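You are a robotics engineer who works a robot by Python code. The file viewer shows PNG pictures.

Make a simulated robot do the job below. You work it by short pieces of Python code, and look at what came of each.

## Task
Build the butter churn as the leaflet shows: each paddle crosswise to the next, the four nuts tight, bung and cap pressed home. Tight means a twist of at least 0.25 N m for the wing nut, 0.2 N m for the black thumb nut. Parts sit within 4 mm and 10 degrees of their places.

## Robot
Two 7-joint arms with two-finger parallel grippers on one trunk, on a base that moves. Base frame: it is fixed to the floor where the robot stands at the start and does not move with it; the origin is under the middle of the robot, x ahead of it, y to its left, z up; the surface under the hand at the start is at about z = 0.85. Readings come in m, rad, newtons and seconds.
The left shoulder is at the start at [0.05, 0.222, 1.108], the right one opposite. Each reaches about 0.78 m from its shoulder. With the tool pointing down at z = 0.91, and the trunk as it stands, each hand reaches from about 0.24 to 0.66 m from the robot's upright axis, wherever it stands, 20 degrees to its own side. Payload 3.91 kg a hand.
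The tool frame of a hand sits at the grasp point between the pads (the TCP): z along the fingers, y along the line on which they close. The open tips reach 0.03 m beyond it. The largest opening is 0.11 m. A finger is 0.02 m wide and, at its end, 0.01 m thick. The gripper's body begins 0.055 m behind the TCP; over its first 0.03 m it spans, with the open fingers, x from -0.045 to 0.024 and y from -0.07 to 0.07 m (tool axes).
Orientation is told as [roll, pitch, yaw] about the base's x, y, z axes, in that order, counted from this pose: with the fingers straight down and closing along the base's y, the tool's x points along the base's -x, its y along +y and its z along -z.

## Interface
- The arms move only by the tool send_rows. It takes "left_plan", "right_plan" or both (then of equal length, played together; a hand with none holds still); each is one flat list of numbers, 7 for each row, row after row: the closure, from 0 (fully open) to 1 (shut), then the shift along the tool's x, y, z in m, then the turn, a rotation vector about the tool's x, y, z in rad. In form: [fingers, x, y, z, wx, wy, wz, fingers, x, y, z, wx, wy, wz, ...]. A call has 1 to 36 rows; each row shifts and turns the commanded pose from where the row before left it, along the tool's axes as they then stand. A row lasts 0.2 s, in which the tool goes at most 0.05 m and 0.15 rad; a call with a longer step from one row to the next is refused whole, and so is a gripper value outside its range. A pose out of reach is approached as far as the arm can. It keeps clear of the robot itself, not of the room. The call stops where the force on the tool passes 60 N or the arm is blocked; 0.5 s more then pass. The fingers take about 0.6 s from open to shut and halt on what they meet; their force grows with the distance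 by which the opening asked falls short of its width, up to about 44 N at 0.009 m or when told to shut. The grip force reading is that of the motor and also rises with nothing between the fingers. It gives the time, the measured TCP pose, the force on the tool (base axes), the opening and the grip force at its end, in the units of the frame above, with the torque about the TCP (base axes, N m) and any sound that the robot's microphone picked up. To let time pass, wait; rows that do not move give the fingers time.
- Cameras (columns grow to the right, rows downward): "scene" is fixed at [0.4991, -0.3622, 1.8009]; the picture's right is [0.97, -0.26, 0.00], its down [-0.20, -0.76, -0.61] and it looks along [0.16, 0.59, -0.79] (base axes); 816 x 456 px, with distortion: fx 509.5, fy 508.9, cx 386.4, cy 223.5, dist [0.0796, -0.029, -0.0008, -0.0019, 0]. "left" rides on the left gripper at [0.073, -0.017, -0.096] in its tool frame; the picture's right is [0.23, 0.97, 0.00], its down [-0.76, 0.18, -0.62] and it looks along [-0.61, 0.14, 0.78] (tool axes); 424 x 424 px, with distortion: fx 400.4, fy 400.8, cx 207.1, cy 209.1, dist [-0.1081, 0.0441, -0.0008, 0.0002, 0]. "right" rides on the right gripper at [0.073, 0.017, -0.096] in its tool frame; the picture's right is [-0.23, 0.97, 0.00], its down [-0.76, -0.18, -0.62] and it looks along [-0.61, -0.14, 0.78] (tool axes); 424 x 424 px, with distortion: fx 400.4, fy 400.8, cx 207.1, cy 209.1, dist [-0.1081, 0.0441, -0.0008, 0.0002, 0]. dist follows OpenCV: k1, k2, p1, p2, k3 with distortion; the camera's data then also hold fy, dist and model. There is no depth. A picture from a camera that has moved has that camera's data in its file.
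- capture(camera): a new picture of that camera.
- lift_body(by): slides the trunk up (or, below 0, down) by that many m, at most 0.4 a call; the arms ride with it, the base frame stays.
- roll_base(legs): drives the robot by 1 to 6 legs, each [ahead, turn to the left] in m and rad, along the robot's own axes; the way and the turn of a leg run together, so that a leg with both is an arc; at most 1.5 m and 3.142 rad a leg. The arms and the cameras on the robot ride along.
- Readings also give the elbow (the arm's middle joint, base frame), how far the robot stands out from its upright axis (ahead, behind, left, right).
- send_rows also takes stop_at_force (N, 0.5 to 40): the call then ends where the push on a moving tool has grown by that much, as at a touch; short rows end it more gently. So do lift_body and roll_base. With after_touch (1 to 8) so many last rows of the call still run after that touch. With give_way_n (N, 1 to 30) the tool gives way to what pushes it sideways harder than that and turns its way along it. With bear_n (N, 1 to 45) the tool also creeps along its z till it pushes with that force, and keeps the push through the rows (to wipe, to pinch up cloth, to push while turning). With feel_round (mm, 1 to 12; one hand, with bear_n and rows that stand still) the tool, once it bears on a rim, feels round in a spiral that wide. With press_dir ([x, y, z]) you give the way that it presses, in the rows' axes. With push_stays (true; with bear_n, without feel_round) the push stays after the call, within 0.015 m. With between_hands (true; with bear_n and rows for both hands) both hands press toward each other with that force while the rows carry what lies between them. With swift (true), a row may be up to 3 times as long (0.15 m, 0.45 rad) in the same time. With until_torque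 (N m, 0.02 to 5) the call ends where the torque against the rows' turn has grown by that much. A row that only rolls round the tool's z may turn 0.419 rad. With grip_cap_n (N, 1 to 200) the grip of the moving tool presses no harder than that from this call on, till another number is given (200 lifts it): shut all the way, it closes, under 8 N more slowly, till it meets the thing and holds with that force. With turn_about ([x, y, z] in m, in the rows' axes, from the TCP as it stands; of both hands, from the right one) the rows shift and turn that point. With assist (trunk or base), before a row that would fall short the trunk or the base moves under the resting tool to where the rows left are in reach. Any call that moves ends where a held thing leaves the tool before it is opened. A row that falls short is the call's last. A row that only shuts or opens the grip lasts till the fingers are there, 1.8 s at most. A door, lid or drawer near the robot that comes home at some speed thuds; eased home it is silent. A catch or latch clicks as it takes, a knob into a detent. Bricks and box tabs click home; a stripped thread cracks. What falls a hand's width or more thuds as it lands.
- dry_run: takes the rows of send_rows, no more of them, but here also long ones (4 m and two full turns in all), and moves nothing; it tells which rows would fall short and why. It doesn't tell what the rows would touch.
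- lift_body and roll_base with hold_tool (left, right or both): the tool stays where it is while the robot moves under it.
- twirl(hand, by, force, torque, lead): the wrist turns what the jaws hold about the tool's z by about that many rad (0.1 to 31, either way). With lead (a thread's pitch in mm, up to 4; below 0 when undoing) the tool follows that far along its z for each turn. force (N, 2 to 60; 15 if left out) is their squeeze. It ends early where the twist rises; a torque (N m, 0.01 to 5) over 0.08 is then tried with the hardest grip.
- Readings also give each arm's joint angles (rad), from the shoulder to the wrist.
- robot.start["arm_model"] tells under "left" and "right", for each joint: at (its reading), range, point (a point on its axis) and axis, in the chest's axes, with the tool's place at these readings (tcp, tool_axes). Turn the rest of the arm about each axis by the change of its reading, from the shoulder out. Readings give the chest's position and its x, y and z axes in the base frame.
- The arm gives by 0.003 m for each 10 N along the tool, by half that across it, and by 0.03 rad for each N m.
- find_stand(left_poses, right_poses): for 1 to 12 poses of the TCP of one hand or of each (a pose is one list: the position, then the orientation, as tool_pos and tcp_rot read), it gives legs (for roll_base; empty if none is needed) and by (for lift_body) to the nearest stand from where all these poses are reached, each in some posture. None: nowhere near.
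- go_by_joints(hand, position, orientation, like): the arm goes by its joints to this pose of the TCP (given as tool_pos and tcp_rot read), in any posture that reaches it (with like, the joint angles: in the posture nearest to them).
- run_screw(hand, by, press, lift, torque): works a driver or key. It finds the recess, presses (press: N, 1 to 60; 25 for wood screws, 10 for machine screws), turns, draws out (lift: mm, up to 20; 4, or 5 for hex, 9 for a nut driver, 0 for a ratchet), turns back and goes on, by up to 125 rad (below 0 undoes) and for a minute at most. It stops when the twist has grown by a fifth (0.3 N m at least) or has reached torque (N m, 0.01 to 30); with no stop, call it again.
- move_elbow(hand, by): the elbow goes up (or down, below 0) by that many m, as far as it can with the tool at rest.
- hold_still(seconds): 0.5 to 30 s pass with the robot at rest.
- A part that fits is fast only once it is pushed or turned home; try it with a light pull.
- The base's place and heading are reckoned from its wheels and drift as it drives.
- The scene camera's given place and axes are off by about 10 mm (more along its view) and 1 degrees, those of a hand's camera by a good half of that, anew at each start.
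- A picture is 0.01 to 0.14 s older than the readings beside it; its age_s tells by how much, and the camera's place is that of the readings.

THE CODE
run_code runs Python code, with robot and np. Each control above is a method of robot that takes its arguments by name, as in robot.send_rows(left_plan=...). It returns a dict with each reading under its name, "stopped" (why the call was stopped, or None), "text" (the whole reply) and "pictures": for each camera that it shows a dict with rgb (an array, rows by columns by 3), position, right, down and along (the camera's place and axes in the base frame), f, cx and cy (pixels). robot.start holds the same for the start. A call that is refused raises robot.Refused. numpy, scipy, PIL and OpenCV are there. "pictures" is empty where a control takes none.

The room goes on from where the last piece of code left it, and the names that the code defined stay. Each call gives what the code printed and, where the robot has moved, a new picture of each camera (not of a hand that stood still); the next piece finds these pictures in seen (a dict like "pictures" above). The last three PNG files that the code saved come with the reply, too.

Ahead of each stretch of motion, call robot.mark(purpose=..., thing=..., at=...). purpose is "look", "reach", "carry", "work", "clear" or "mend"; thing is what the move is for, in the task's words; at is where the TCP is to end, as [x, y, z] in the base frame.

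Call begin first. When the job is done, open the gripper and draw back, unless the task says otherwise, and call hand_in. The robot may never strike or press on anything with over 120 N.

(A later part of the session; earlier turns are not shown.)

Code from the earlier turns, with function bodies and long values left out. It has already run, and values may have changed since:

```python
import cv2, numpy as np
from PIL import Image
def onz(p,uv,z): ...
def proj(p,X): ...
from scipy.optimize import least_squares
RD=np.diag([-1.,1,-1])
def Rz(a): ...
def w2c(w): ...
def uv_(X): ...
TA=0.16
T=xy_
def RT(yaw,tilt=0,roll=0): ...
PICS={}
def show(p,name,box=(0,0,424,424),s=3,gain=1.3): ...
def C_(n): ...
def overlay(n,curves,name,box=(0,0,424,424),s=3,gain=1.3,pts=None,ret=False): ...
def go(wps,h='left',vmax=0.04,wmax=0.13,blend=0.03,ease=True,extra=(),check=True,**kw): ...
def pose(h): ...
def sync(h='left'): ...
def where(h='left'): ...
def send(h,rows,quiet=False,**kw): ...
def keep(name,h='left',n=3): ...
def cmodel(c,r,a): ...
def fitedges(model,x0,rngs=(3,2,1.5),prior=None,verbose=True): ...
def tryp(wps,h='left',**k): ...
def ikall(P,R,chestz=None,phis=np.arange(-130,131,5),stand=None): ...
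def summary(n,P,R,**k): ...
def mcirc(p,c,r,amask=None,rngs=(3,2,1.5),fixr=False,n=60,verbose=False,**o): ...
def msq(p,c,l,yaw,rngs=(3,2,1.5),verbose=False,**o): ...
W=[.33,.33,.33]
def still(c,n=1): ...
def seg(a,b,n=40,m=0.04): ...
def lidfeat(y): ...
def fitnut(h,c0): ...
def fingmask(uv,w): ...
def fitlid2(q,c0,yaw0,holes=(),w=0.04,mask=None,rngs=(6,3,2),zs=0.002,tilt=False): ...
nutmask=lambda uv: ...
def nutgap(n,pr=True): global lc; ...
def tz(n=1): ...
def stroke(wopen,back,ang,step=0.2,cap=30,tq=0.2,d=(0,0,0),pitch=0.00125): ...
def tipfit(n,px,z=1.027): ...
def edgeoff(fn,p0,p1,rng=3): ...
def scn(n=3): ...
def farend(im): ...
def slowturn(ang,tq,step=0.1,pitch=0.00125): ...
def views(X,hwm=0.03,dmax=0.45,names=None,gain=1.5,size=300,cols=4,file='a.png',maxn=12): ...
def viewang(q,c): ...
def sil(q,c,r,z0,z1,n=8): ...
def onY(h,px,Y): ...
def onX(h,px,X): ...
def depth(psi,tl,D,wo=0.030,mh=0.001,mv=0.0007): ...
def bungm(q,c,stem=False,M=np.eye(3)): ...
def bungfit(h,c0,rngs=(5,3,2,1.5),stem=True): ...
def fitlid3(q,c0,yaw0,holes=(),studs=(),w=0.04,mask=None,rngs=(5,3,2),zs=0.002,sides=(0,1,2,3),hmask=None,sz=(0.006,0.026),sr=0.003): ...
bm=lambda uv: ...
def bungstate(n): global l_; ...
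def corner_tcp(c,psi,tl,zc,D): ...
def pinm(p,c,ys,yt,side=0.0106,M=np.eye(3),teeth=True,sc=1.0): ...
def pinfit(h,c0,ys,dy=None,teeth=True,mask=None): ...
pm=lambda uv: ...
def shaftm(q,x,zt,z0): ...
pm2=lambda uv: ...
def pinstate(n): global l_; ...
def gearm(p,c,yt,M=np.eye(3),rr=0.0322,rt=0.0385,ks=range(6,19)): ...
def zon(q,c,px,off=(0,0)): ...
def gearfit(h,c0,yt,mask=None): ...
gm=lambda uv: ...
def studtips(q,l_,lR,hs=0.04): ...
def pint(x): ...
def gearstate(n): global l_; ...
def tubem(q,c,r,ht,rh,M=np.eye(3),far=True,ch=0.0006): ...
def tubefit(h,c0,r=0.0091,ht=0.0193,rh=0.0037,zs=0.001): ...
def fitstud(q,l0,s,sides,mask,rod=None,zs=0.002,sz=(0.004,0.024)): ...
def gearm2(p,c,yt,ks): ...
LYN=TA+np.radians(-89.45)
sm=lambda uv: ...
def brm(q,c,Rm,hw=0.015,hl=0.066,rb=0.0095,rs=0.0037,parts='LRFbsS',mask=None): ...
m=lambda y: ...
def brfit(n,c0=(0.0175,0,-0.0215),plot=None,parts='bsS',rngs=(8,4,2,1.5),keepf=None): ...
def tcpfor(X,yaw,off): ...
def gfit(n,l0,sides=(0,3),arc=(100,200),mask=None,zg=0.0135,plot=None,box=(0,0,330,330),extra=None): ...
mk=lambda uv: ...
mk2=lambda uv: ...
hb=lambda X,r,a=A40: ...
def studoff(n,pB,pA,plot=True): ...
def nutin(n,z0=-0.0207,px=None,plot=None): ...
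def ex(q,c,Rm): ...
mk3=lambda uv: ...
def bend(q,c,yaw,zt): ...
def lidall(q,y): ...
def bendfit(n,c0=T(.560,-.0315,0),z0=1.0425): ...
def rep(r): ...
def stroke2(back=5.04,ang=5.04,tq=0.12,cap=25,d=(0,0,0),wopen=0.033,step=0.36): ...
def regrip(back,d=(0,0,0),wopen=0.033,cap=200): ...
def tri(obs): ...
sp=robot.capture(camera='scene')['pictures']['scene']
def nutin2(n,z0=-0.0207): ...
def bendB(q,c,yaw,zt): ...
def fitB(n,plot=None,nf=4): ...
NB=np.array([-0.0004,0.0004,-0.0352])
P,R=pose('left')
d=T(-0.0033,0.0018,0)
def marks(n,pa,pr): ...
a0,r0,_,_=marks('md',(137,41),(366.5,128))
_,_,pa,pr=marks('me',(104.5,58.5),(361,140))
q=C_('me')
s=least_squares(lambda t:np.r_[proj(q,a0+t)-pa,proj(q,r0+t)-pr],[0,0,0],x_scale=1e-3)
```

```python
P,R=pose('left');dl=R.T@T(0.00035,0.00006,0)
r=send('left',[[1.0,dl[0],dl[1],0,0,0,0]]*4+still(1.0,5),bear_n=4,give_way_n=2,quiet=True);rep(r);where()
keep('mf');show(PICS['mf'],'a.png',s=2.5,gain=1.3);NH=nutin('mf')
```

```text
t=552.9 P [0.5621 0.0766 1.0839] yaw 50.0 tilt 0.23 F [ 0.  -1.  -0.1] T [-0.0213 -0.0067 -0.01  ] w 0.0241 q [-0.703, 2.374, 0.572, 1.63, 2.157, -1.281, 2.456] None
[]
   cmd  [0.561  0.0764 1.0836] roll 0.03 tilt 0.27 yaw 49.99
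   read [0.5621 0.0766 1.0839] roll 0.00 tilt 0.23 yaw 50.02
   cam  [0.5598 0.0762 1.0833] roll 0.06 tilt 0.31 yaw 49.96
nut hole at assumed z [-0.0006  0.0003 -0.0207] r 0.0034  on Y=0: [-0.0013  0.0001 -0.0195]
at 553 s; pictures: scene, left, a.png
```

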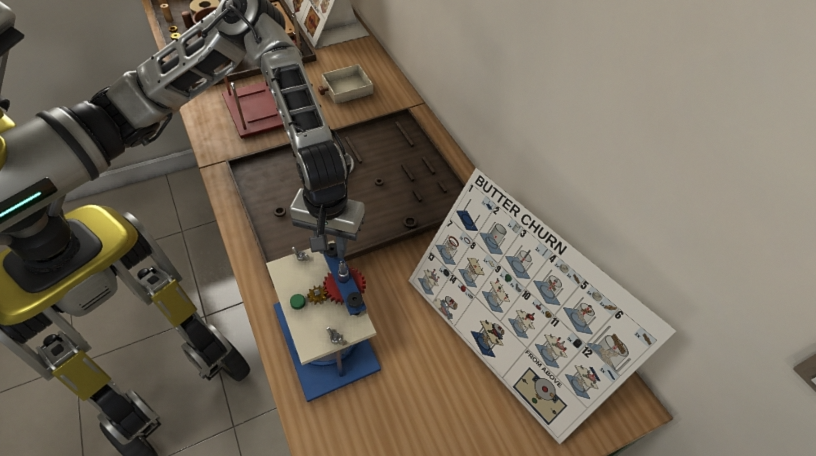

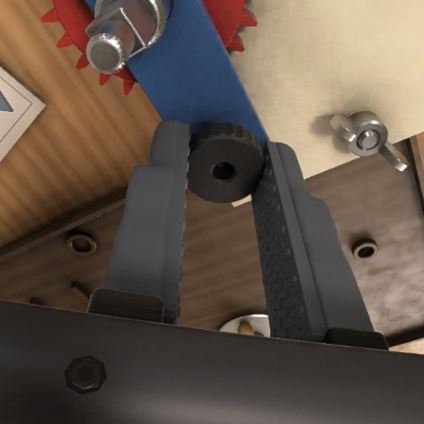

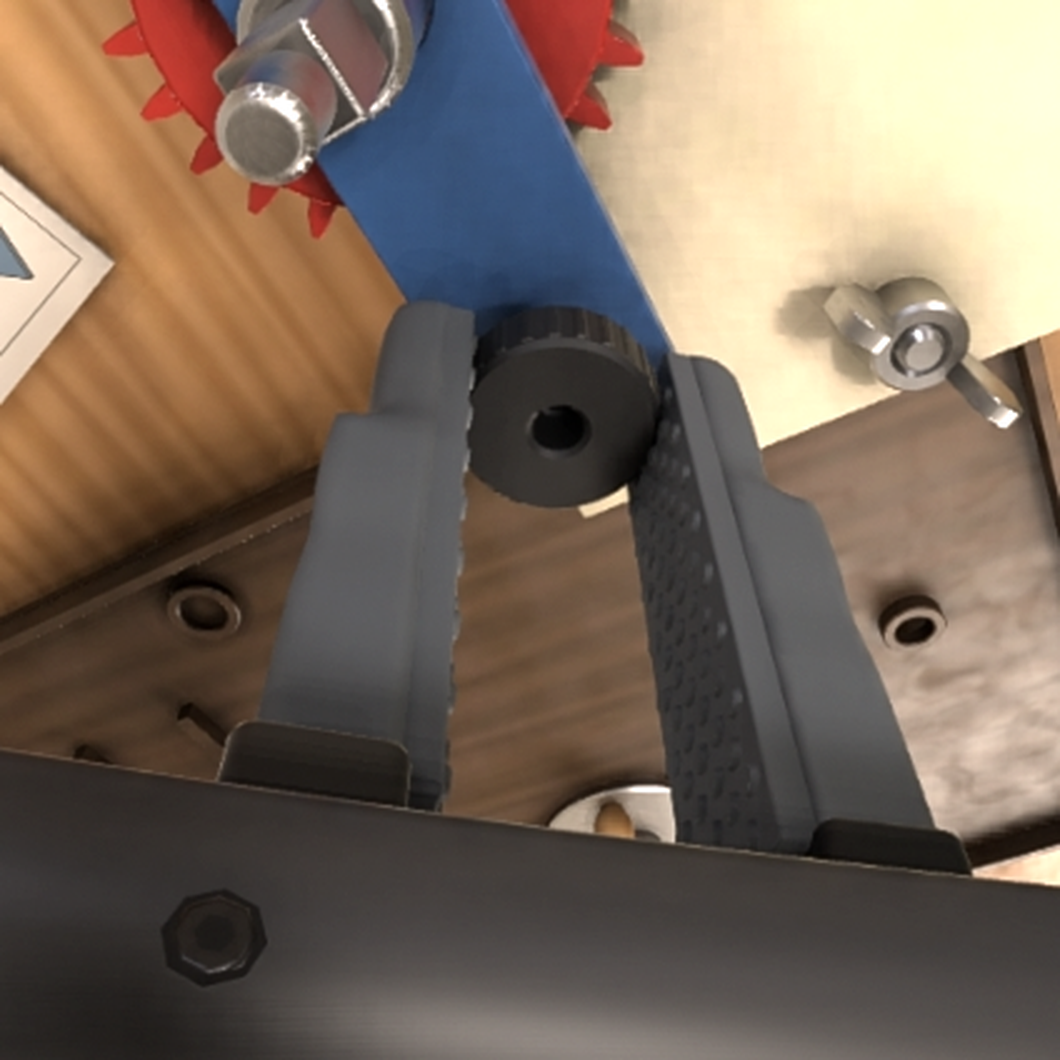

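```python
_,_,pa,pr=marks('mf',(104.3,54.5),(369,140.5))
q=C_('mf');s=least_squares(lambda t:np.r_[proj(q,a0+t)-pa,proj(q,r0+t)-pr],[0,0,0],x_scale=1e-3);print(uv_(s.x),s.fun.round(2))
st=T(.558,.0755,1.0543)+s.x;nb=q['tP']+q['tR']@RD@NB;print('stud',uv_(st),'nut',uv_(nb))
if np.linalg.norm((st-nb)[:2])<0.002:
    robot.mark(purpose='work',thing='second black thumb nut',at=T(.5605,.0755,1.077).tolist())
    r=send('left',still(1.0,3)+[[1.0,0,0,0,0,0,0.36]]*14,quiet=True,bear_n=3,until_torque=0.2);rep(r)
    keep('mg');show(PICS['mg'],'a.png',s=2.5,gain=1.5);NH=nutin('mg')
```

```text
mf axle [0.5598 0.0228 1.0945] 0.00279 rod [0.5081 0.112  1.027 ] 0.00295
[ 0.001  -0.0001 -0.0007] [ 0.03 -0.1  -0.08  0.22]
stud [0.559  0.0754 1.0536] nut [0.5594 0.0763 1.0481]
t=556.8 P [0.5605 0.0769 1.0799] yaw 120.9 tilt 0.52 F [-2.4  1.6  2.4] T [0.0048 0.0296 0.04  ] w 0.0241 q [-0.977, 2.199, 1.011, 1.63, 1.906, -1.499, -2.478] None
[]
nut hole at assumed z [ 0.     -0.     -0.0207] r 0.0038  on Y=0: [ 0.0005  0.0001 -0.0214]
at 557 s; pictures: scene, left, a.png
```

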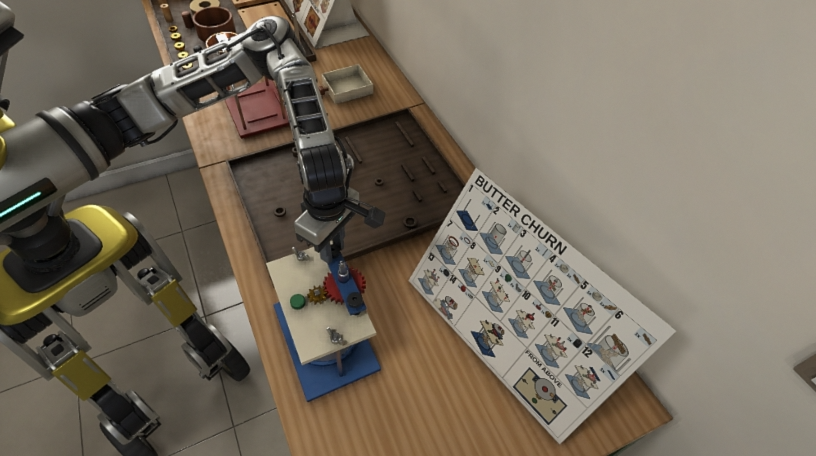

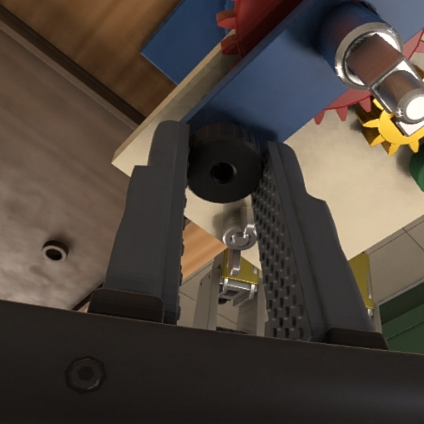

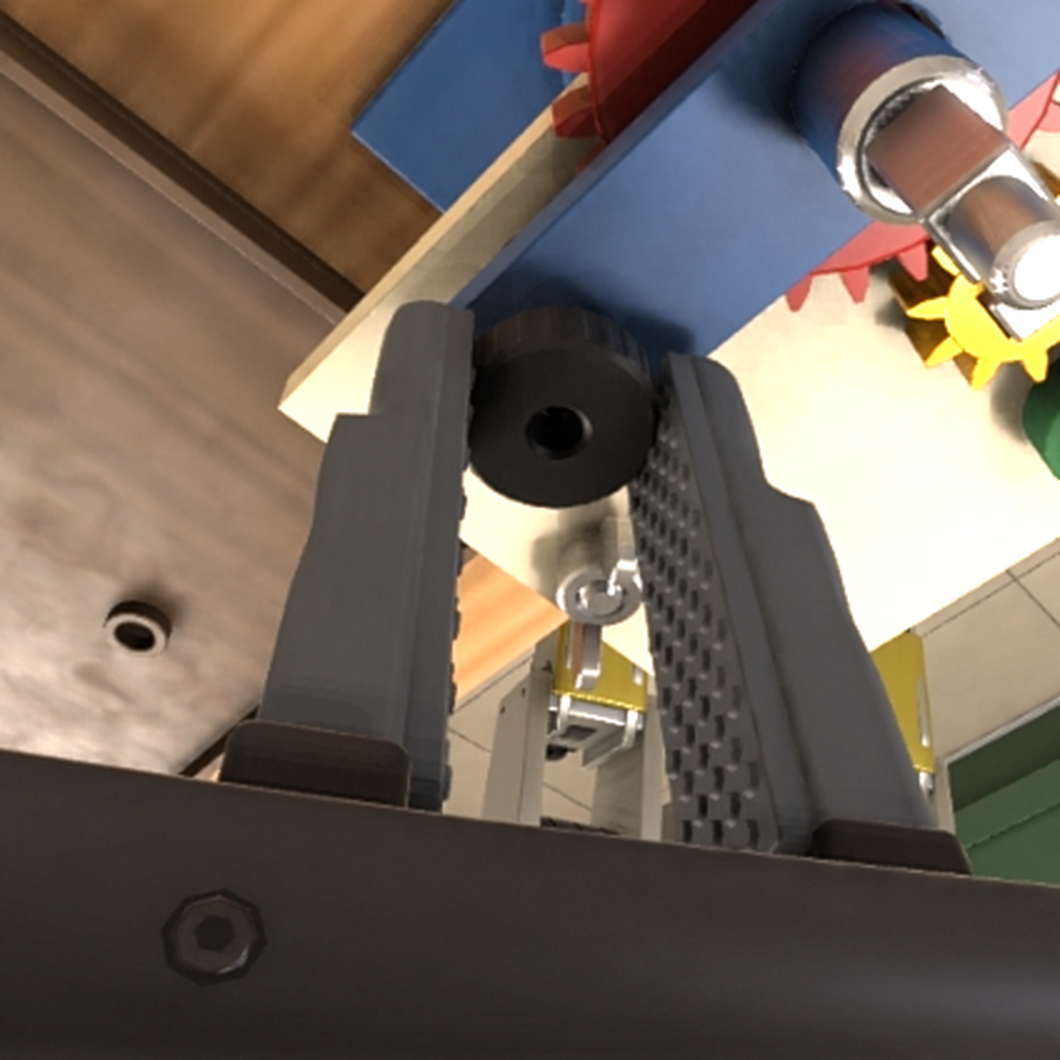

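```python
for i in range(2):
    r=stroke2(d=(-0.0004 if i==0 else 0,0.0002 if i==0 else 0,0.0005))
    if r['stopped'] or r['left_wrist_torque'][2]>0.08 or np.linalg.norm(r['left_force'])>8: break
keep('mh');show(PICS['mh'],'a.png',s=2.5,gain=1.5);NH=nutin('mh')
```

```text
gripped w 0.025 21.5 F [-0.   0.4  0.4] P [0.561  0.0759 1.0786] q7 2.436
t=564.7 P [0.5618 0.0756 1.0781] yaw 120.7 tilt 0.23 F [ 2.9 -0.9  0.6] T [-0.0131 -0.0182  0.03  ] w 0.025 q [-0.972, 2.201, 1.0, 1.635, 1.902, -1.487, -2.477] None
[]
   gripped w 0.025 21.6 F [ 0.7 -1.6  0.7] P [0.5613 0.0741 1.079 ] q7 2.457
t=572.6 P [0.5619 0.0748 1.0771] yaw 121.1 tilt 0.31 F [ 3.  -1.8  2.6] T [ 0.0315 -0.0557  0.02  ] w 0.0248 q [-0.983, 2.199, 1.009, 1.635, 1.894, -1.489, -2.47] None
[]
nut hole at assumed z [ 0.0027  0.0002 -0.0207] r 0.0038  on Y=0: [ 0.0023  0.0001 -0.0201]
at 573 s; pictures: scene, left, a.png
```

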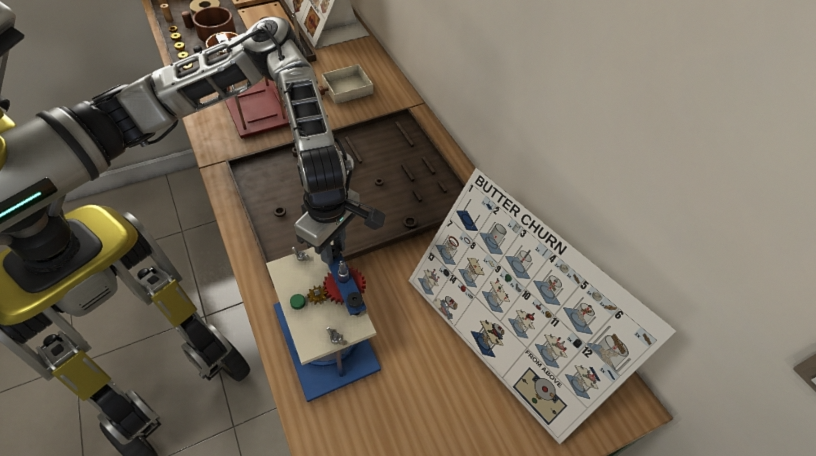

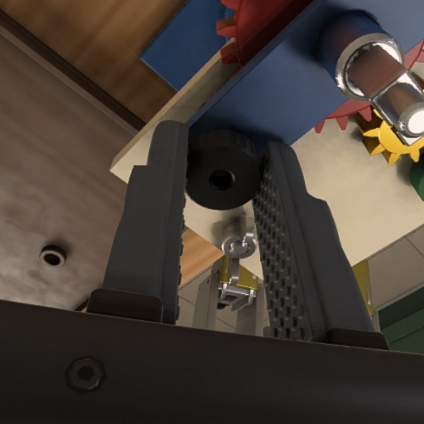

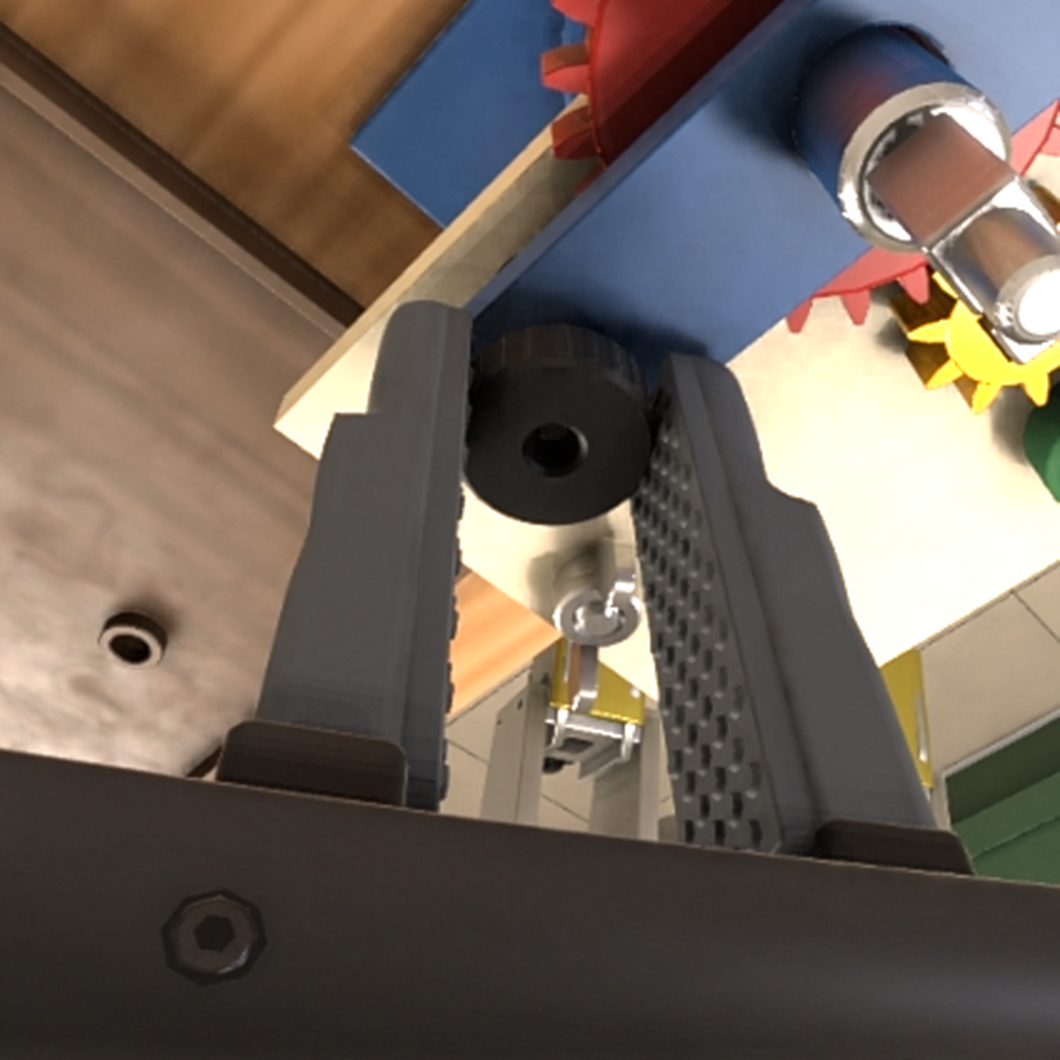

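```python
for i in range(2):
    r=stroke2(d=(-0.0009,0.0014,0.0006) if i==0 else (0,0,0.0006))
    if r['stopped'] or r['left_wrist_torque'][2]>0.08 or np.linalg.norm(r['left_force'])>8: break
keep('mi');show(PICS['mi'],'a.png',s=2.5,gain=1.5);NH=nutin('mi')
```

```text
gripped w 0.0247 21.4 F [ 3.1 -4.9 -0.2] P [0.5612 0.0755 1.0778] q7 2.464
t=580.3 P [0.5611 0.075  1.0755] yaw 121.0 tilt 0.21 F [ 3.8 -2.7  1.7] T [ 0.0035 -0.0411  0.03  ] w 0.0243 q [-0.979, 2.192, 1.007, 1.646, 1.892, -1.484, -2.466] None
[]
   gripped w 0.0251 21.7 F [ 3.  -3.6 -0.3] P [0.5614 0.0758 1.0761] q7 2.449
t=588.4 P [0.5615 0.0755 1.0746] yaw 120.9 tilt 0.29 F [ 2.6 -3.3  2.2] T [-0.0261 -0.0363  0.07  ] w 0.0249 q [-0.977, 2.196, 0.997, 1.644, 1.895, -1.478, -2.473] None
[]
nut hole at assumed z [ 0.0016  0.0003 -0.0207] r 0.0037  on Y=0: [ 0.0011  0.0001 -0.0199]
at 588 s; pictures: scene, a.png
```

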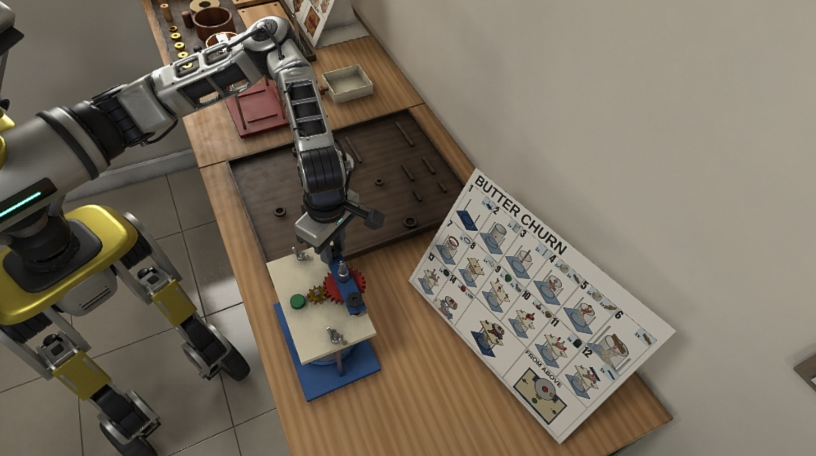

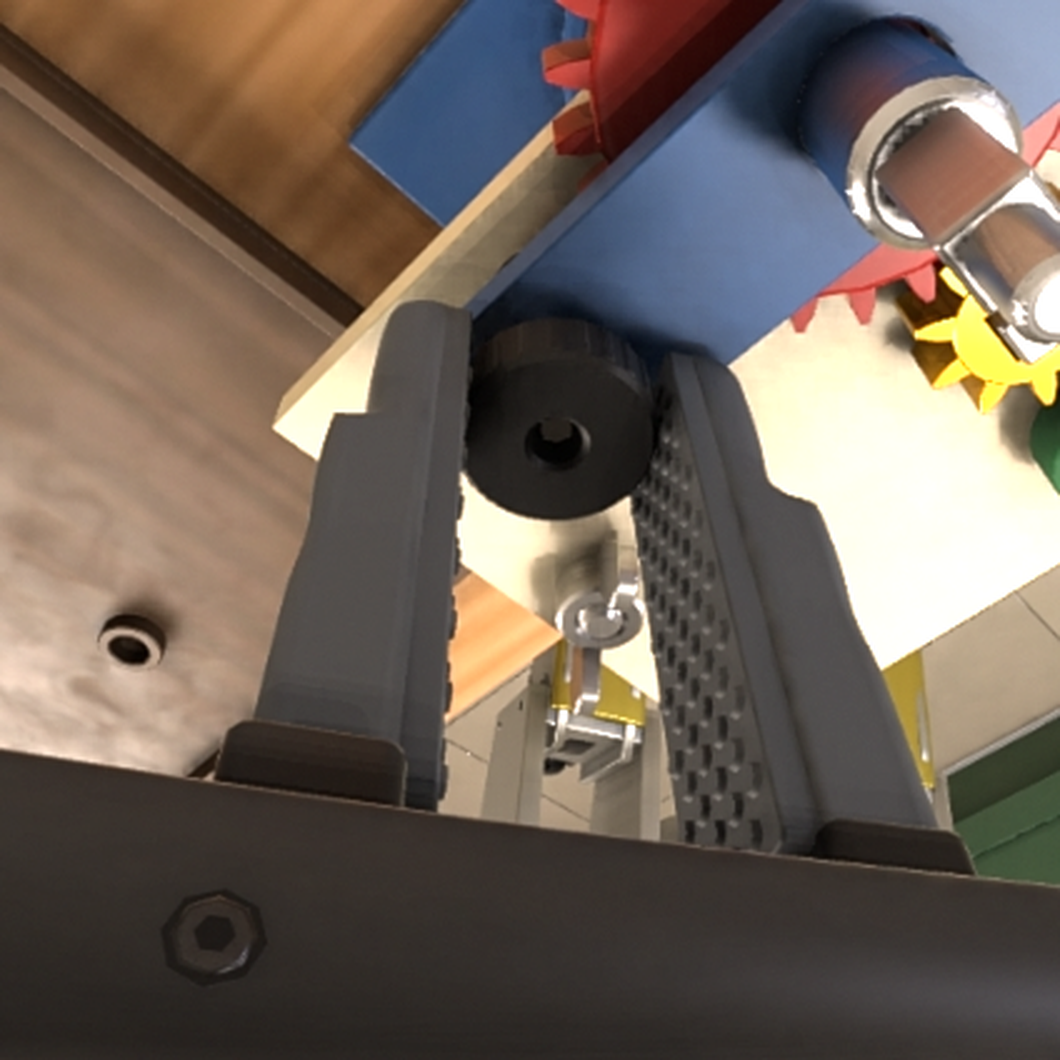

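```python
regrip(1.6,d=(0.0003,-0.0003,0.0015))
r=slowturn(1.2,0.31,step=0.1)
```

```text
t=590.6 P [0.5612 0.0751 1.0759] yaw -147.4 tilt 0.21 F [ 0.9 -2.4 -1.4] T [-0.0602 -0.122   0.05  ] w 0.0246 q [-0.81, 2.285, 0.742, 1.642, 2.03, -1.354, -0.925] None
[]
t=592.7 P [0.5613 0.0753 1.0758] yaw -175.6 F [ 1.  -1.1  1.2] T [ 0.1131  0.0729 -0.22  ] w 0.0247 q7 -1.405 stopped in row 6 (left hand): the torque grew by the amount asked; the commanded pose is now the measured one
['stopped in row 6 (left hand): the torque grew by the amount asked; the commanded pose is now the measured one']
at 593 s; pictures: scene, left
```

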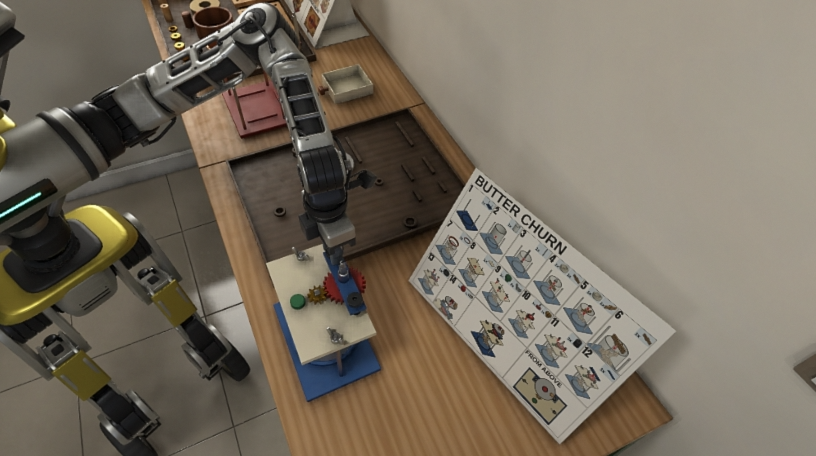

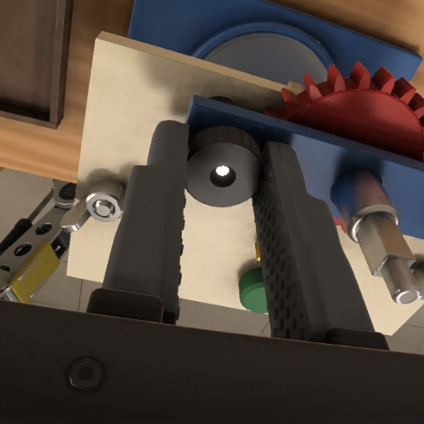

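```python
r=send('left',[[1.0,0,0,0,0,0,0.03]]*3+still(1.0,2),quiet=True);rep(r)
```

```text
t=593.7 P [0.5614 0.0754 1.0758] yaw -179.7 tilt 0.0 F [ 0.5 -0.5  0.5] T [ 0.0395 -0.0064  0.35  ] w 0.0247 q [-0.848, 2.26, 0.801, 1.639, 2.0, -1.388, -1.477] None
[]
at 594 s; pictures: scene, left
```

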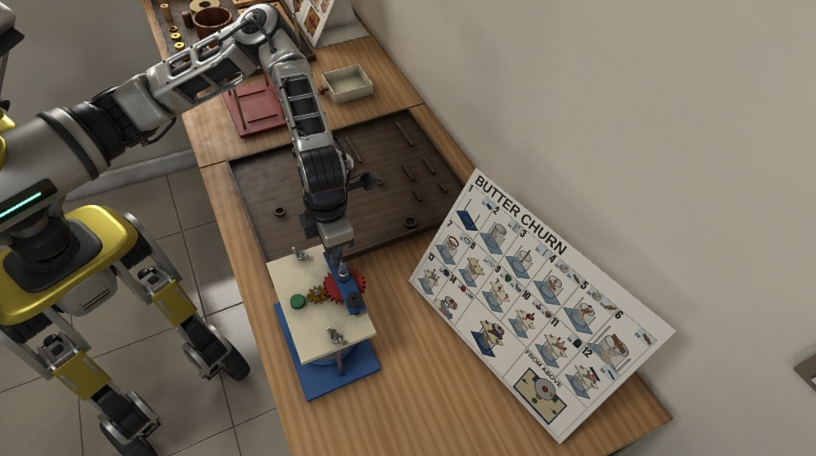

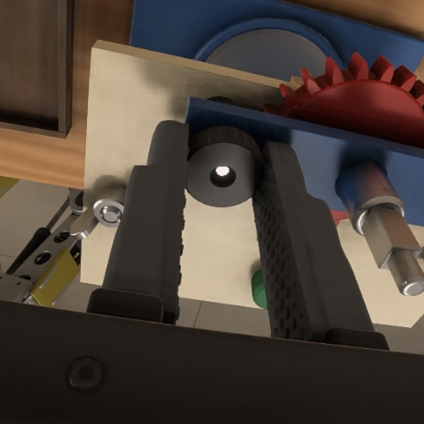

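```python
i1=views(T(.688,.455,.875),hwm=0.065,dmax=0.5,file='a.png',size=400,cols=3,maxn=9,gain=1.2)
i2=views(T(.667,.53,.868),hwm=0.025,dmax=0.6,file='b.png',size=300,cols=4,maxn=8,gain=1.6)
show(PICS['bd'],'c.png',box=(360,90,424,310),s=5,gain=1.1)
```

```text
[('ta', 240, 16, 1.212, np.float64(0.158)), ('p1c', 185, 140, 1.282, np.float64(0.166)), ('p1b', 185, 140, 1.282, np.float64(0.166)), ('p1a', 197, 105, 1.55, np.float64(0.2)), ('ra', 11, 198, 1.923, np.float64(0.248)), ('sh2', -43, 41, 1.961, np.float64(0.254)), ('sh1', -43, 41, 1.961, np.float64(0.255)), ('ld', 105, 161, 1.98, np.float64(0.257)), ('sh0', 40, 46, 2.564, np.float64(0.329))]
[('sh2', 142, 100, 3.947, np.float64(0.26)), ('sh1', 142, 100, 3.947, np.float64(0.26)), ('ld', 216, 287, 4.688, np.float64(0.306)), ('sh0', 182, 87, 5.0, np.float64(0.333)), ('s1', 339, 49, 5.556, np.float64(0.361))]
at 594 s; pictures: a.png, b.png, c.png
```

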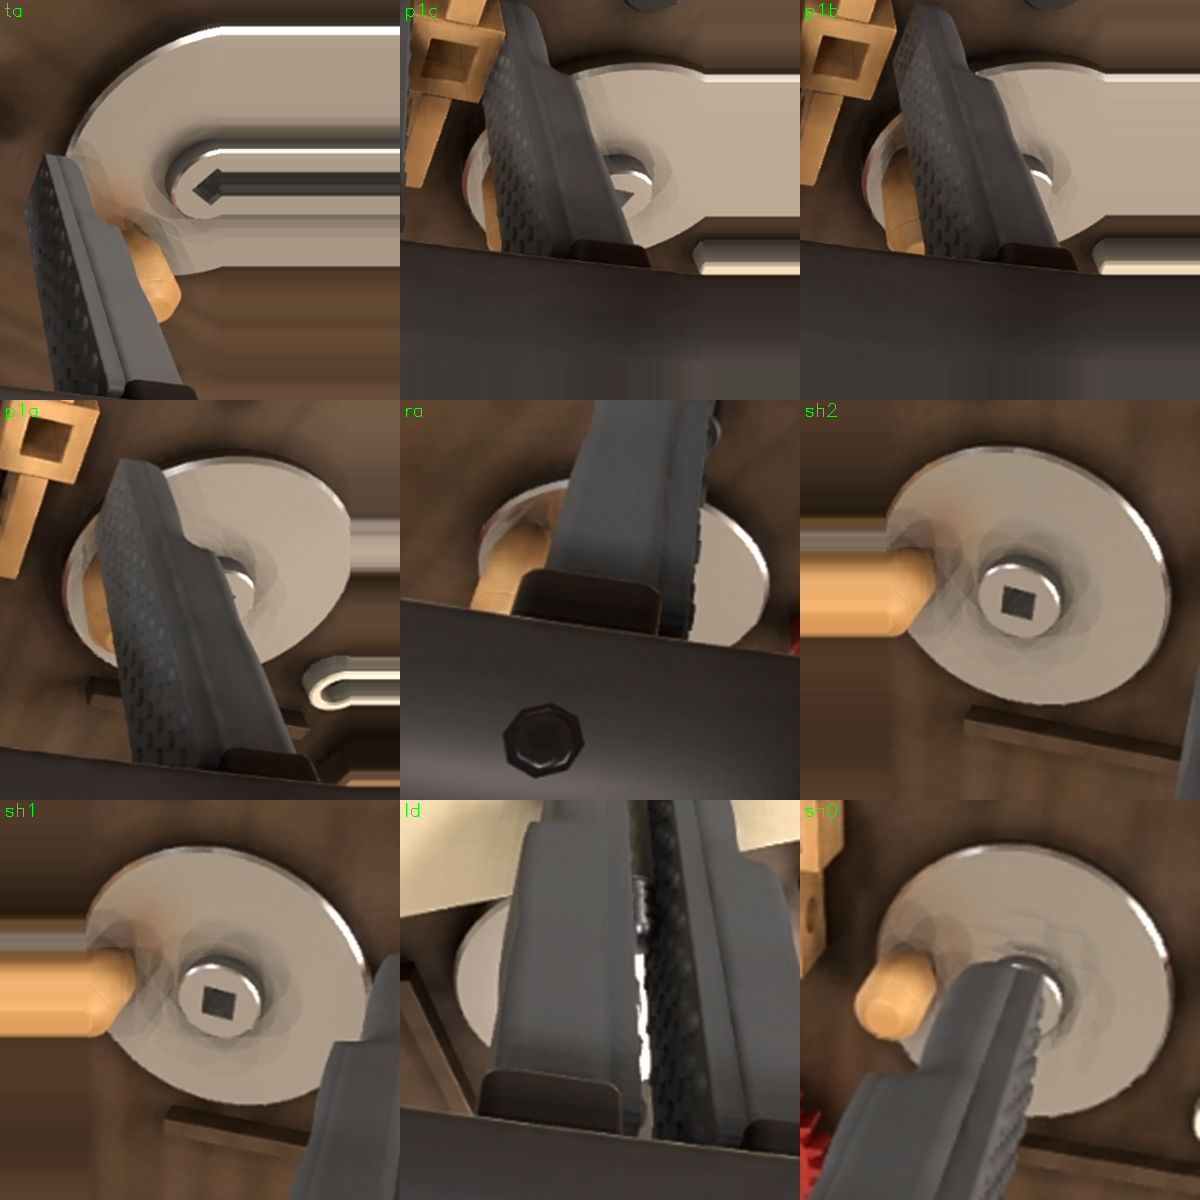

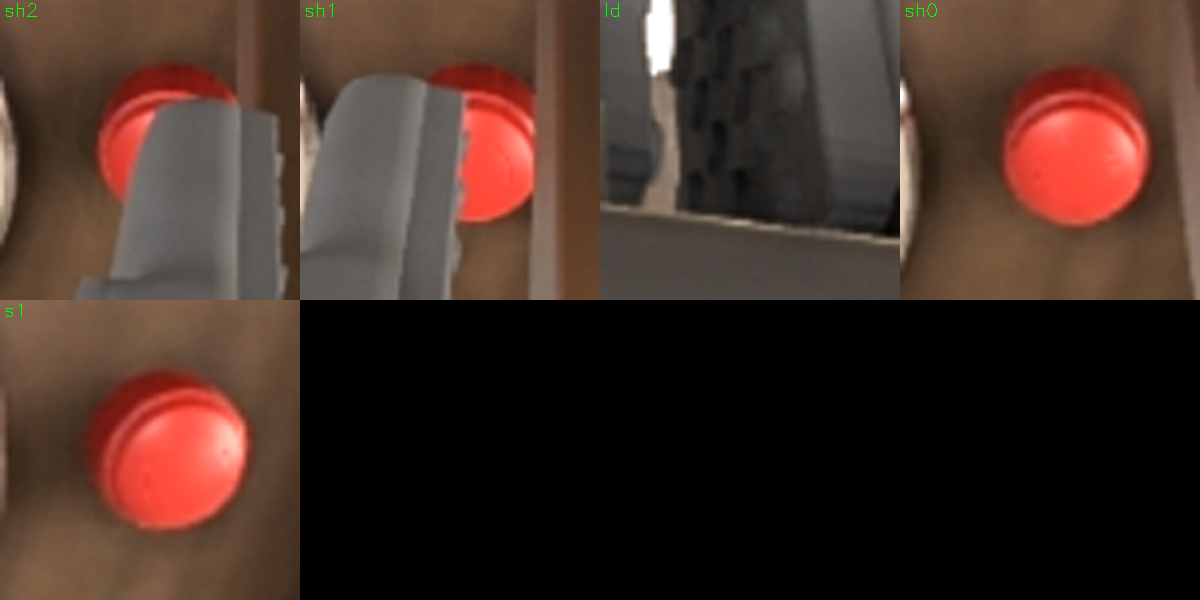

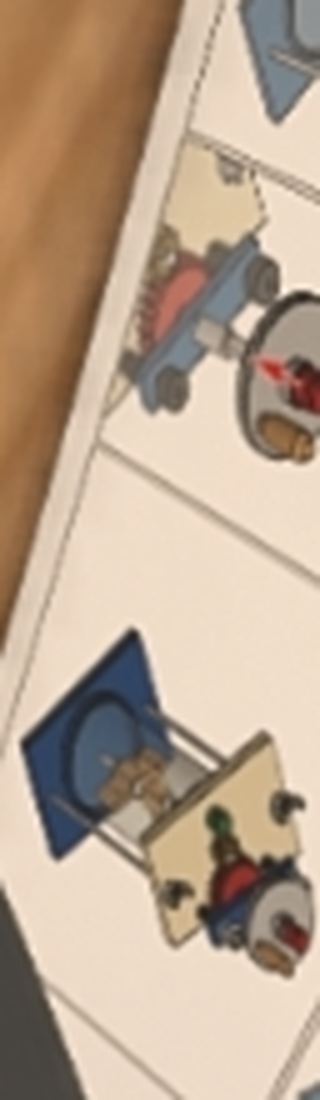

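```python
o=[(C_('sh1'),(-43+218.5/1.961,41+202/1.961)),(C_('p1c'),(185+218/1.282,140+194/1.282)),(C_('ta'),(240+212/1.212,16+186/1.212))]
print('hub top',uv_(tri(o)),[uv_(onz(q,px,.8765)) for q,px in o])
q=C_('sh1')
for z in(.873,.8765):
    cs,l,yw,pts=msq(q,onz(q,o[0][1],z),0.0108,TA,wts=W,pol=1,minG=3);ch,rh,_=mcirc(q,cs,0.0128,minG=2);print(z,uv_(cs),round(l,4),np.degrees(yw-TA).round(2),uv_(ch),round(rh,4))
for z in(.8625,.8645,.8665):
    cd,rd,_=mcirc(q,T(.688,.46,z),0.0495,amask=lambda uv,a:(uv[:,0]>25)&((uv[:,0]<120)|(uv[:,1]<150)),minG=2,rngs=(6,3,2));print('disc',uv_(cd),round(rd,4))
o2=[(C_('sh0'),(182+176/5.0,87+162/5.0)),(C_('s1'),(339+178/5.556,49+165/5.556))]
print('cap',uv_(tri(o2)),[uv_(onz(q,px,.875)) for q,px in o2])
for yw in(-90,-45,0): summary('wheel %d'%yw,T(.688,.46,.897),RT(yw,0));summary('axle %d'%yw,T(.561,.022,1.14),RT(yw,0));summary('cap %d'%yw,T(.667,.53,.892),RT(yw,0))
```

```text
hub top [0.6872 0.4609 0.8737] [array([0.6861, 0.4611, 0.8765]), array([0.6824, 0.4579, 0.8765]), array([0.6856, 0.4615, 0.8765])]
0.873 [0.6887 0.4601 0.873 ] 0.0106 -2.34 [0.688  0.4603 0.873 ] 0.0137
0.8765 [0.6864 0.4609 0.8765] 0.0104 -2.34 [0.6857 0.4611 0.8765] 0.0135
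disc [0.6891 0.4598 0.8625] 0.0497
disc [0.6879 0.4603 0.8645] 0.0493
disc [0.6866 0.4607 0.8665] 0.0489
cap [0.6677 0.5347 0.8699] [array([0.6649, 0.5338, 0.875 ]), array([0.6665, 0.5325, 0.875 ])]
wheel -90 | flip phi -40..130 best 55 m=0.54 q=[0.9, 2.0, -1.6, 1.8, 1.8, -0.9, -0.8] ez=1.25 | norm phi -130..130 best -35 m=0.48 q=[2.2, 0.7, 2.1, 1.8, -2.1, -0.7, -2.5] ez=1.30
axle -90 | flip phi 55..80 best 70 m=0.15 q=[-1.0, 2.4, 1.0, 1.3, 2.0, -1.6, 0.0] ez=1.31 | norm phi -50..105 best 70 m=0.41 q=[2.2, 0.7, -2.1, 1.3, 2.0, -1.6, 0.0] ez=1.31
cap -90  | flip phi -45..130 best 25 m=0.42 q=[0.4, 2.1, -1.6, 1.8, 2.3, -0.6, -1.2] ez=1.32 | norm phi -130..130 best -20 m=0.43 q=[2.5, 0.9, 1.9, 1.8, -2.4, -0.5, -2.5] ez=1.33
wheel -45 | flip phi -40..130 best 55 m=0.54 q=[0.9, 2.0, -1.6, 1.8, 1.8, -0.9, -0.0] ez=1.25 | norm phi -130..130 best -80 m=0.68 q=[1.5, 0.4, 1.9, 1.8, -1.5, -1.3, -1.9] ez=1.17
axle -45 | flip phi 55..80 best 70 m=0.15 q=[-1.0, 2.4, 1.0, 1.3, 2.0, -1.6, 0.8] ez=1.31 | norm phi -50..105 best 70 m=0.41 q=[2.2, 0.7, -2.1, 1.3, 2.0, -1.6, 0.8] ez=1.31
cap -45  | flip phi -45..130 best 25 m=0.42 q=[0.4, 2.1, -1.6, 1.8, 2.3, -0.6, -0.4] ez=1.32 | norm phi -130..130 best -85 m=0.67 q=[1.4, 0.6, 1.9, 1.8, -1.4, -1.3, -2.0] ez=1.15
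wheel 0  | flip phi -40..130 best 55 m=0.54 q=[0.9, 2.0, -1.6, 1.8, 1.8, -0.9, 0.8] ez=1.25 | norm phi -130..130 best -80 m=0.68 q=[1.5, 0.4, 1.9, 1.8, -1.5, -1.3, -1.1] ez=1.17
axle 0   | flip phi 55..80 best 70 m=0.15 q=[-1.0, 2.4, 1.0, 1.3, 2.0, -1.6, 1.6] ez=1.31 | norm phi -50..105 best 70 m=0.41 q=[2.2, 0.7, -2.1, 1.3, 2.0, -1.6, 1.6] ez=1.31
cap 0    | flip phi -45..130 best 25 m=0.42 q=[0.4, 2.1, -1.6, 1.8, 2.3, -0.6, 0.4] ez=1.32 | norm phi -130..130 best -85 m=0.67 q=[1.4, 0.6, 1.9, 1.8, -1.4, -1.3, -1.3] ez=1.15
at 594 s; pictures: none, as the robot has not moved
```

```python
sync();P,R=pose('left');c=w2c(0.042)
Pw=T(.6878,.4604,.896);Rp=RT(-92.3,0)
wps=[(P+[0,0,.03],RT(-173,0),w2c(0.036)),(T(.60,.16,1.10),RT(-150,0),c),(T(.665,.33,1.02),RT(-115,0),c),(Pw+[0,0,.075],Rp,c),(Pw+[0,0,.026],Rp,c)]
if tryp(wps,blend=0.025):
    robot.mark(purpose='clear',thing='second black thumb nut',at=(P+[0,0,.03]).tolist())
    send('left',still(w2c(0.036),1))
    robot.mark(purpose='reach',thing='crank wheel',at=Pw.tolist())
    go(wps,blend=0.025)
    keep('wa');show(PICS['wa'],'a.png',s=2.5,gain=1.2)
```

```text
15 every row is in reach
t=594.3 left F [ 0.2 -0.2  0.2] T [-0.04  0.01 -0.01] w 0.0359 gf 0.1 elb [0.57 0.36 1.31] q [-0.848, 2.26, 0.803, 1.639, 2.0, -1.388, -1.487] chest z 1.1869 stopped: None
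t=597.8 left F [ 0.6 -0.2  0.2] T [ 0.01 -0.02  0.03] w 0.0414 gf 0.0 elb [0.46 0.63 1.07] q [-0.864, 0.888, 1.093, 1.766, 1.168, -1.749, -0.923] chest z 1.1864 stopped: None
   cmd  [0.6878 0.4604 0.922 ] roll 0.00 tilt -0.00 yaw -92.30
   read [0.6927 0.4582 0.9212] roll 0.06 tilt -0.11 yaw -92.82
   cam  [0.6914 0.4576 0.9211] roll 0.08 tilt -0.17 yaw -92.76
at 598 s; pictures: scene, left, a.png
```

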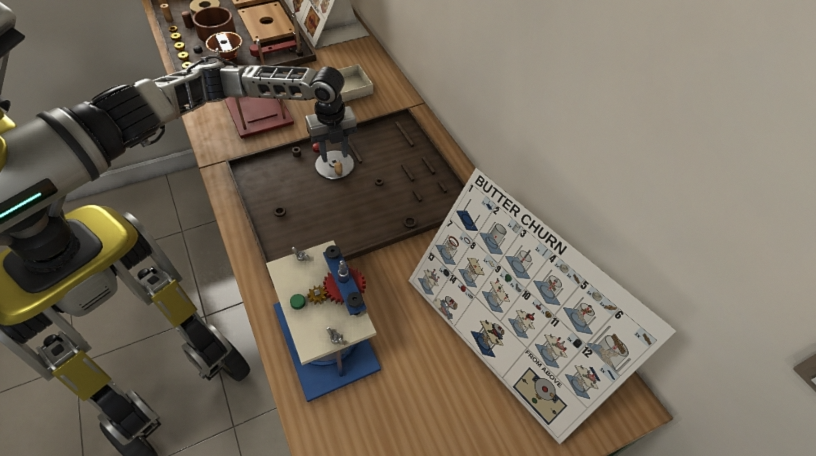

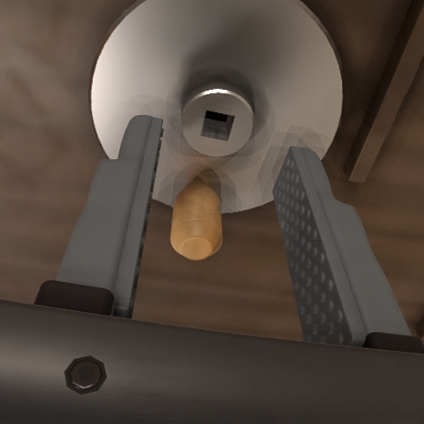

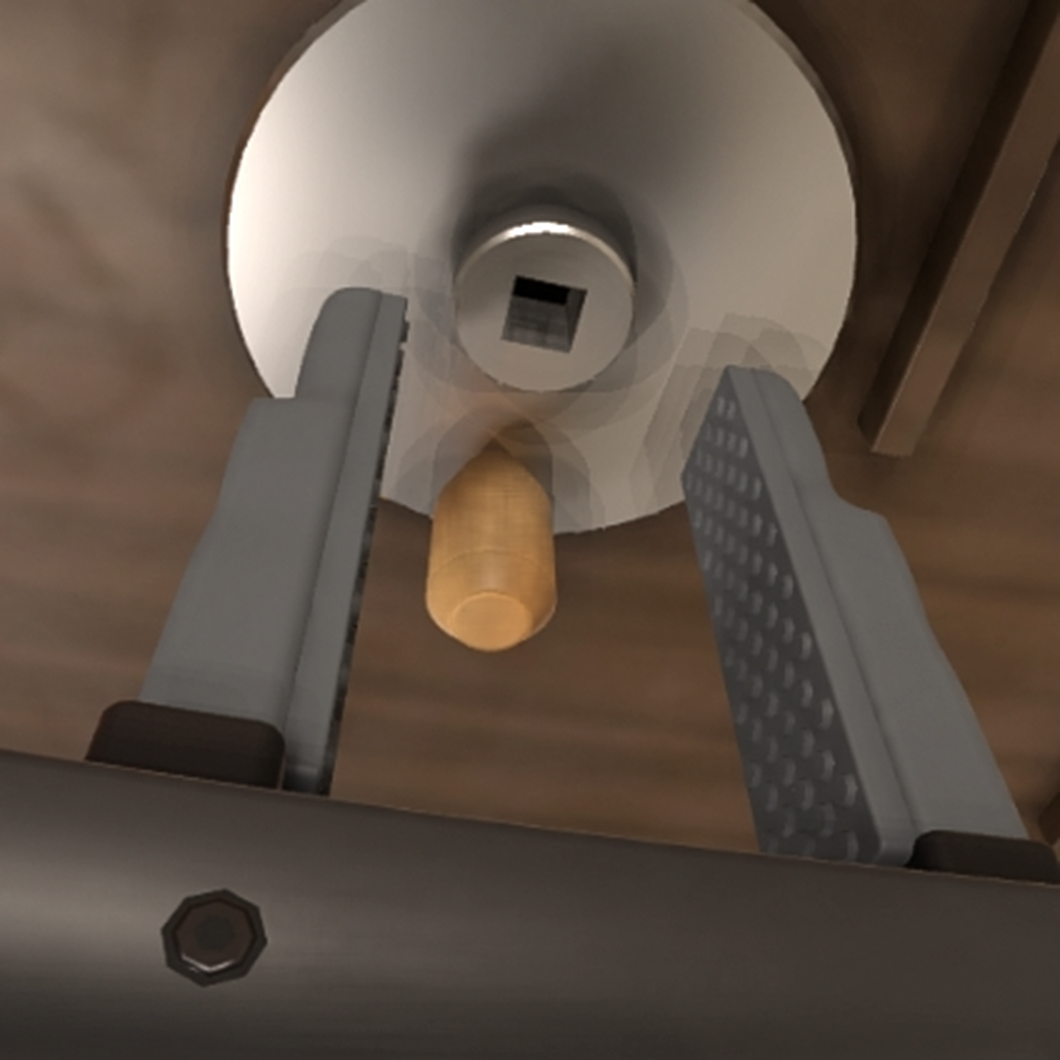

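```python
sp2=robot.capture(camera='scene')['pictures']['scene']
a=np.array(Image.fromarray(sp['rgb'][40:160,200:320]).resize((720,720),Image.BICUBIC));b=np.array(Image.fromarray(sp2['rgb'][40:160,200:320]).resize((720,720),Image.BICUBIC))
Image.fromarray(np.clip(np.hstack([a,b])*1.3,0,255).astype(np.uint8)).save('a.png')
for base,top in(((244,128),(232.3,83.5)),((284,118),(275.7,73))):
    B=onz(sp,base,.86);zs=np.arange(.9,1.1,.002);uv=proj(sp,np.c_[np.full(len(zs),B[0]),np.full(len(zs),B[1]),zs]);i=np.argmin(np.linalg.norm(uv-top,axis=1));print(uv_(B),zs[i],uv[i]-top)
o=ikall(T(.688,.46,.896),RT(-92,0))
for x in o:
    if x[2]==0 and x[0]%10==0 and x[0]>=30: print(x[0],x[1],np.round(x[3],2),round(x[4],2),uv_(x[5]).round(2))
```

```text
[0.5172 0.6848 0.86  ] 1.0020000000000002 [-1.4414  0.5896]
[0.6277 0.6811 0.86  ] 1.004 [-1.107   0.4759]
30 0 [ 3.37  1.06  1.89  1.76  2.17 -0.63 -1.01] -0.41 [0.53 0.55 1.31]
30 1 [ 0.23  2.08 -1.25  1.76  2.17 -0.63 -1.01] 0.49 [0.53 0.55 1.31]
40 0 [ 3.64  1.1   1.77  1.76  1.98 -0.75 -0.91] -0.68 [0.52 0.58 1.29]
40 1 [ 0.5   2.05 -1.38  1.76  1.98 -0.75 -0.91] 0.52 [0.52 0.58 1.29]
50 0 [ 3.94  1.11  1.62  1.76  1.83 -0.87 -0.85] -0.97 [0.51 0.6  1.27]
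50 1 [ 0.79  2.03 -1.52  1.76  1.83 -0.87 -0.85] 0.54 [0.51 0.6  1.27]
60 0 [-2.05  1.11  1.46  1.76  1.7  -1.01 -0.82] -0.9 [0.5  0.62 1.24]
60 1 [ 1.09  2.03 -1.68  1.76  1.7  -1.01 -0.82] 0.53 [0.5  0.62 1.24]
70 0 [-1.76  1.08  1.32  1.76  1.59 -1.14 -0.8 ] -0.61 [0.49 0.63 1.2 ]
70 1 [ 1.38  2.06 -1.82  1.76  1.59 -1.14 -0.8 ] 0.51 [0.49 0.63 1.2 ]
80 0 [-1.5   1.04  1.21  1.76  1.48 -1.28 -0.81] -0.35 [0.48 0.64 1.17]
80 1 [ 1.64  2.1  -1.93  1.76  1.48 -1.28 -0.81] 0.47 [0.48 0.64 1.17]
90 0 [-1.27  0.99  1.13  1.76  1.37 -1.42 -0.83] -0.12 [0.47 0.64 1.13]
90 1 [ 1.87  2.15 -2.02  1.76  1.37 -1.42 -0.83] 0.42 [0.47 0.64 1.13]
100 0 [-1.06  0.93  1.07  1.76  1.27 -1.55 -0.86] 0.09 [0.46 0.64 1.1 ]
100 1 [ 2.08  2.21 -2.07  1.76  1.27 -1.55 -0.86] 0.36 [0.46 0.64 1.1 ]
110 0 [-0.88  0.87  1.04  1.76  1.16 -1.67 -0.91] 0.27 [0.46 0.63 1.06]
110 1 [ 2.26  2.28 -2.1   1.76  1.16 -1.67 -0.91] 0.29 [0.46 0.63 1.06]
120 0 [-0.71  0.8   1.03  1.76  1.04 -1.8  -0.97] 0.21 [0.45 0.61 1.03]
120 1 [ 2.43  2.34 -2.11  1.76  1.04 -1.8  -0.97] 0.21 [0.45 0.61 1.03]
130 0 [-0.55  0.73  1.03  1.76  0.91 -1.91 -1.05] 0.1 [0.44 0.59 1.  ]
130 1 [ 2.59  2.41 -2.11  1.76  0.91 -1.91 -1.05] 0.1 [0.44 0.59 1.  ]
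at 598 s; pictures: a.png
```

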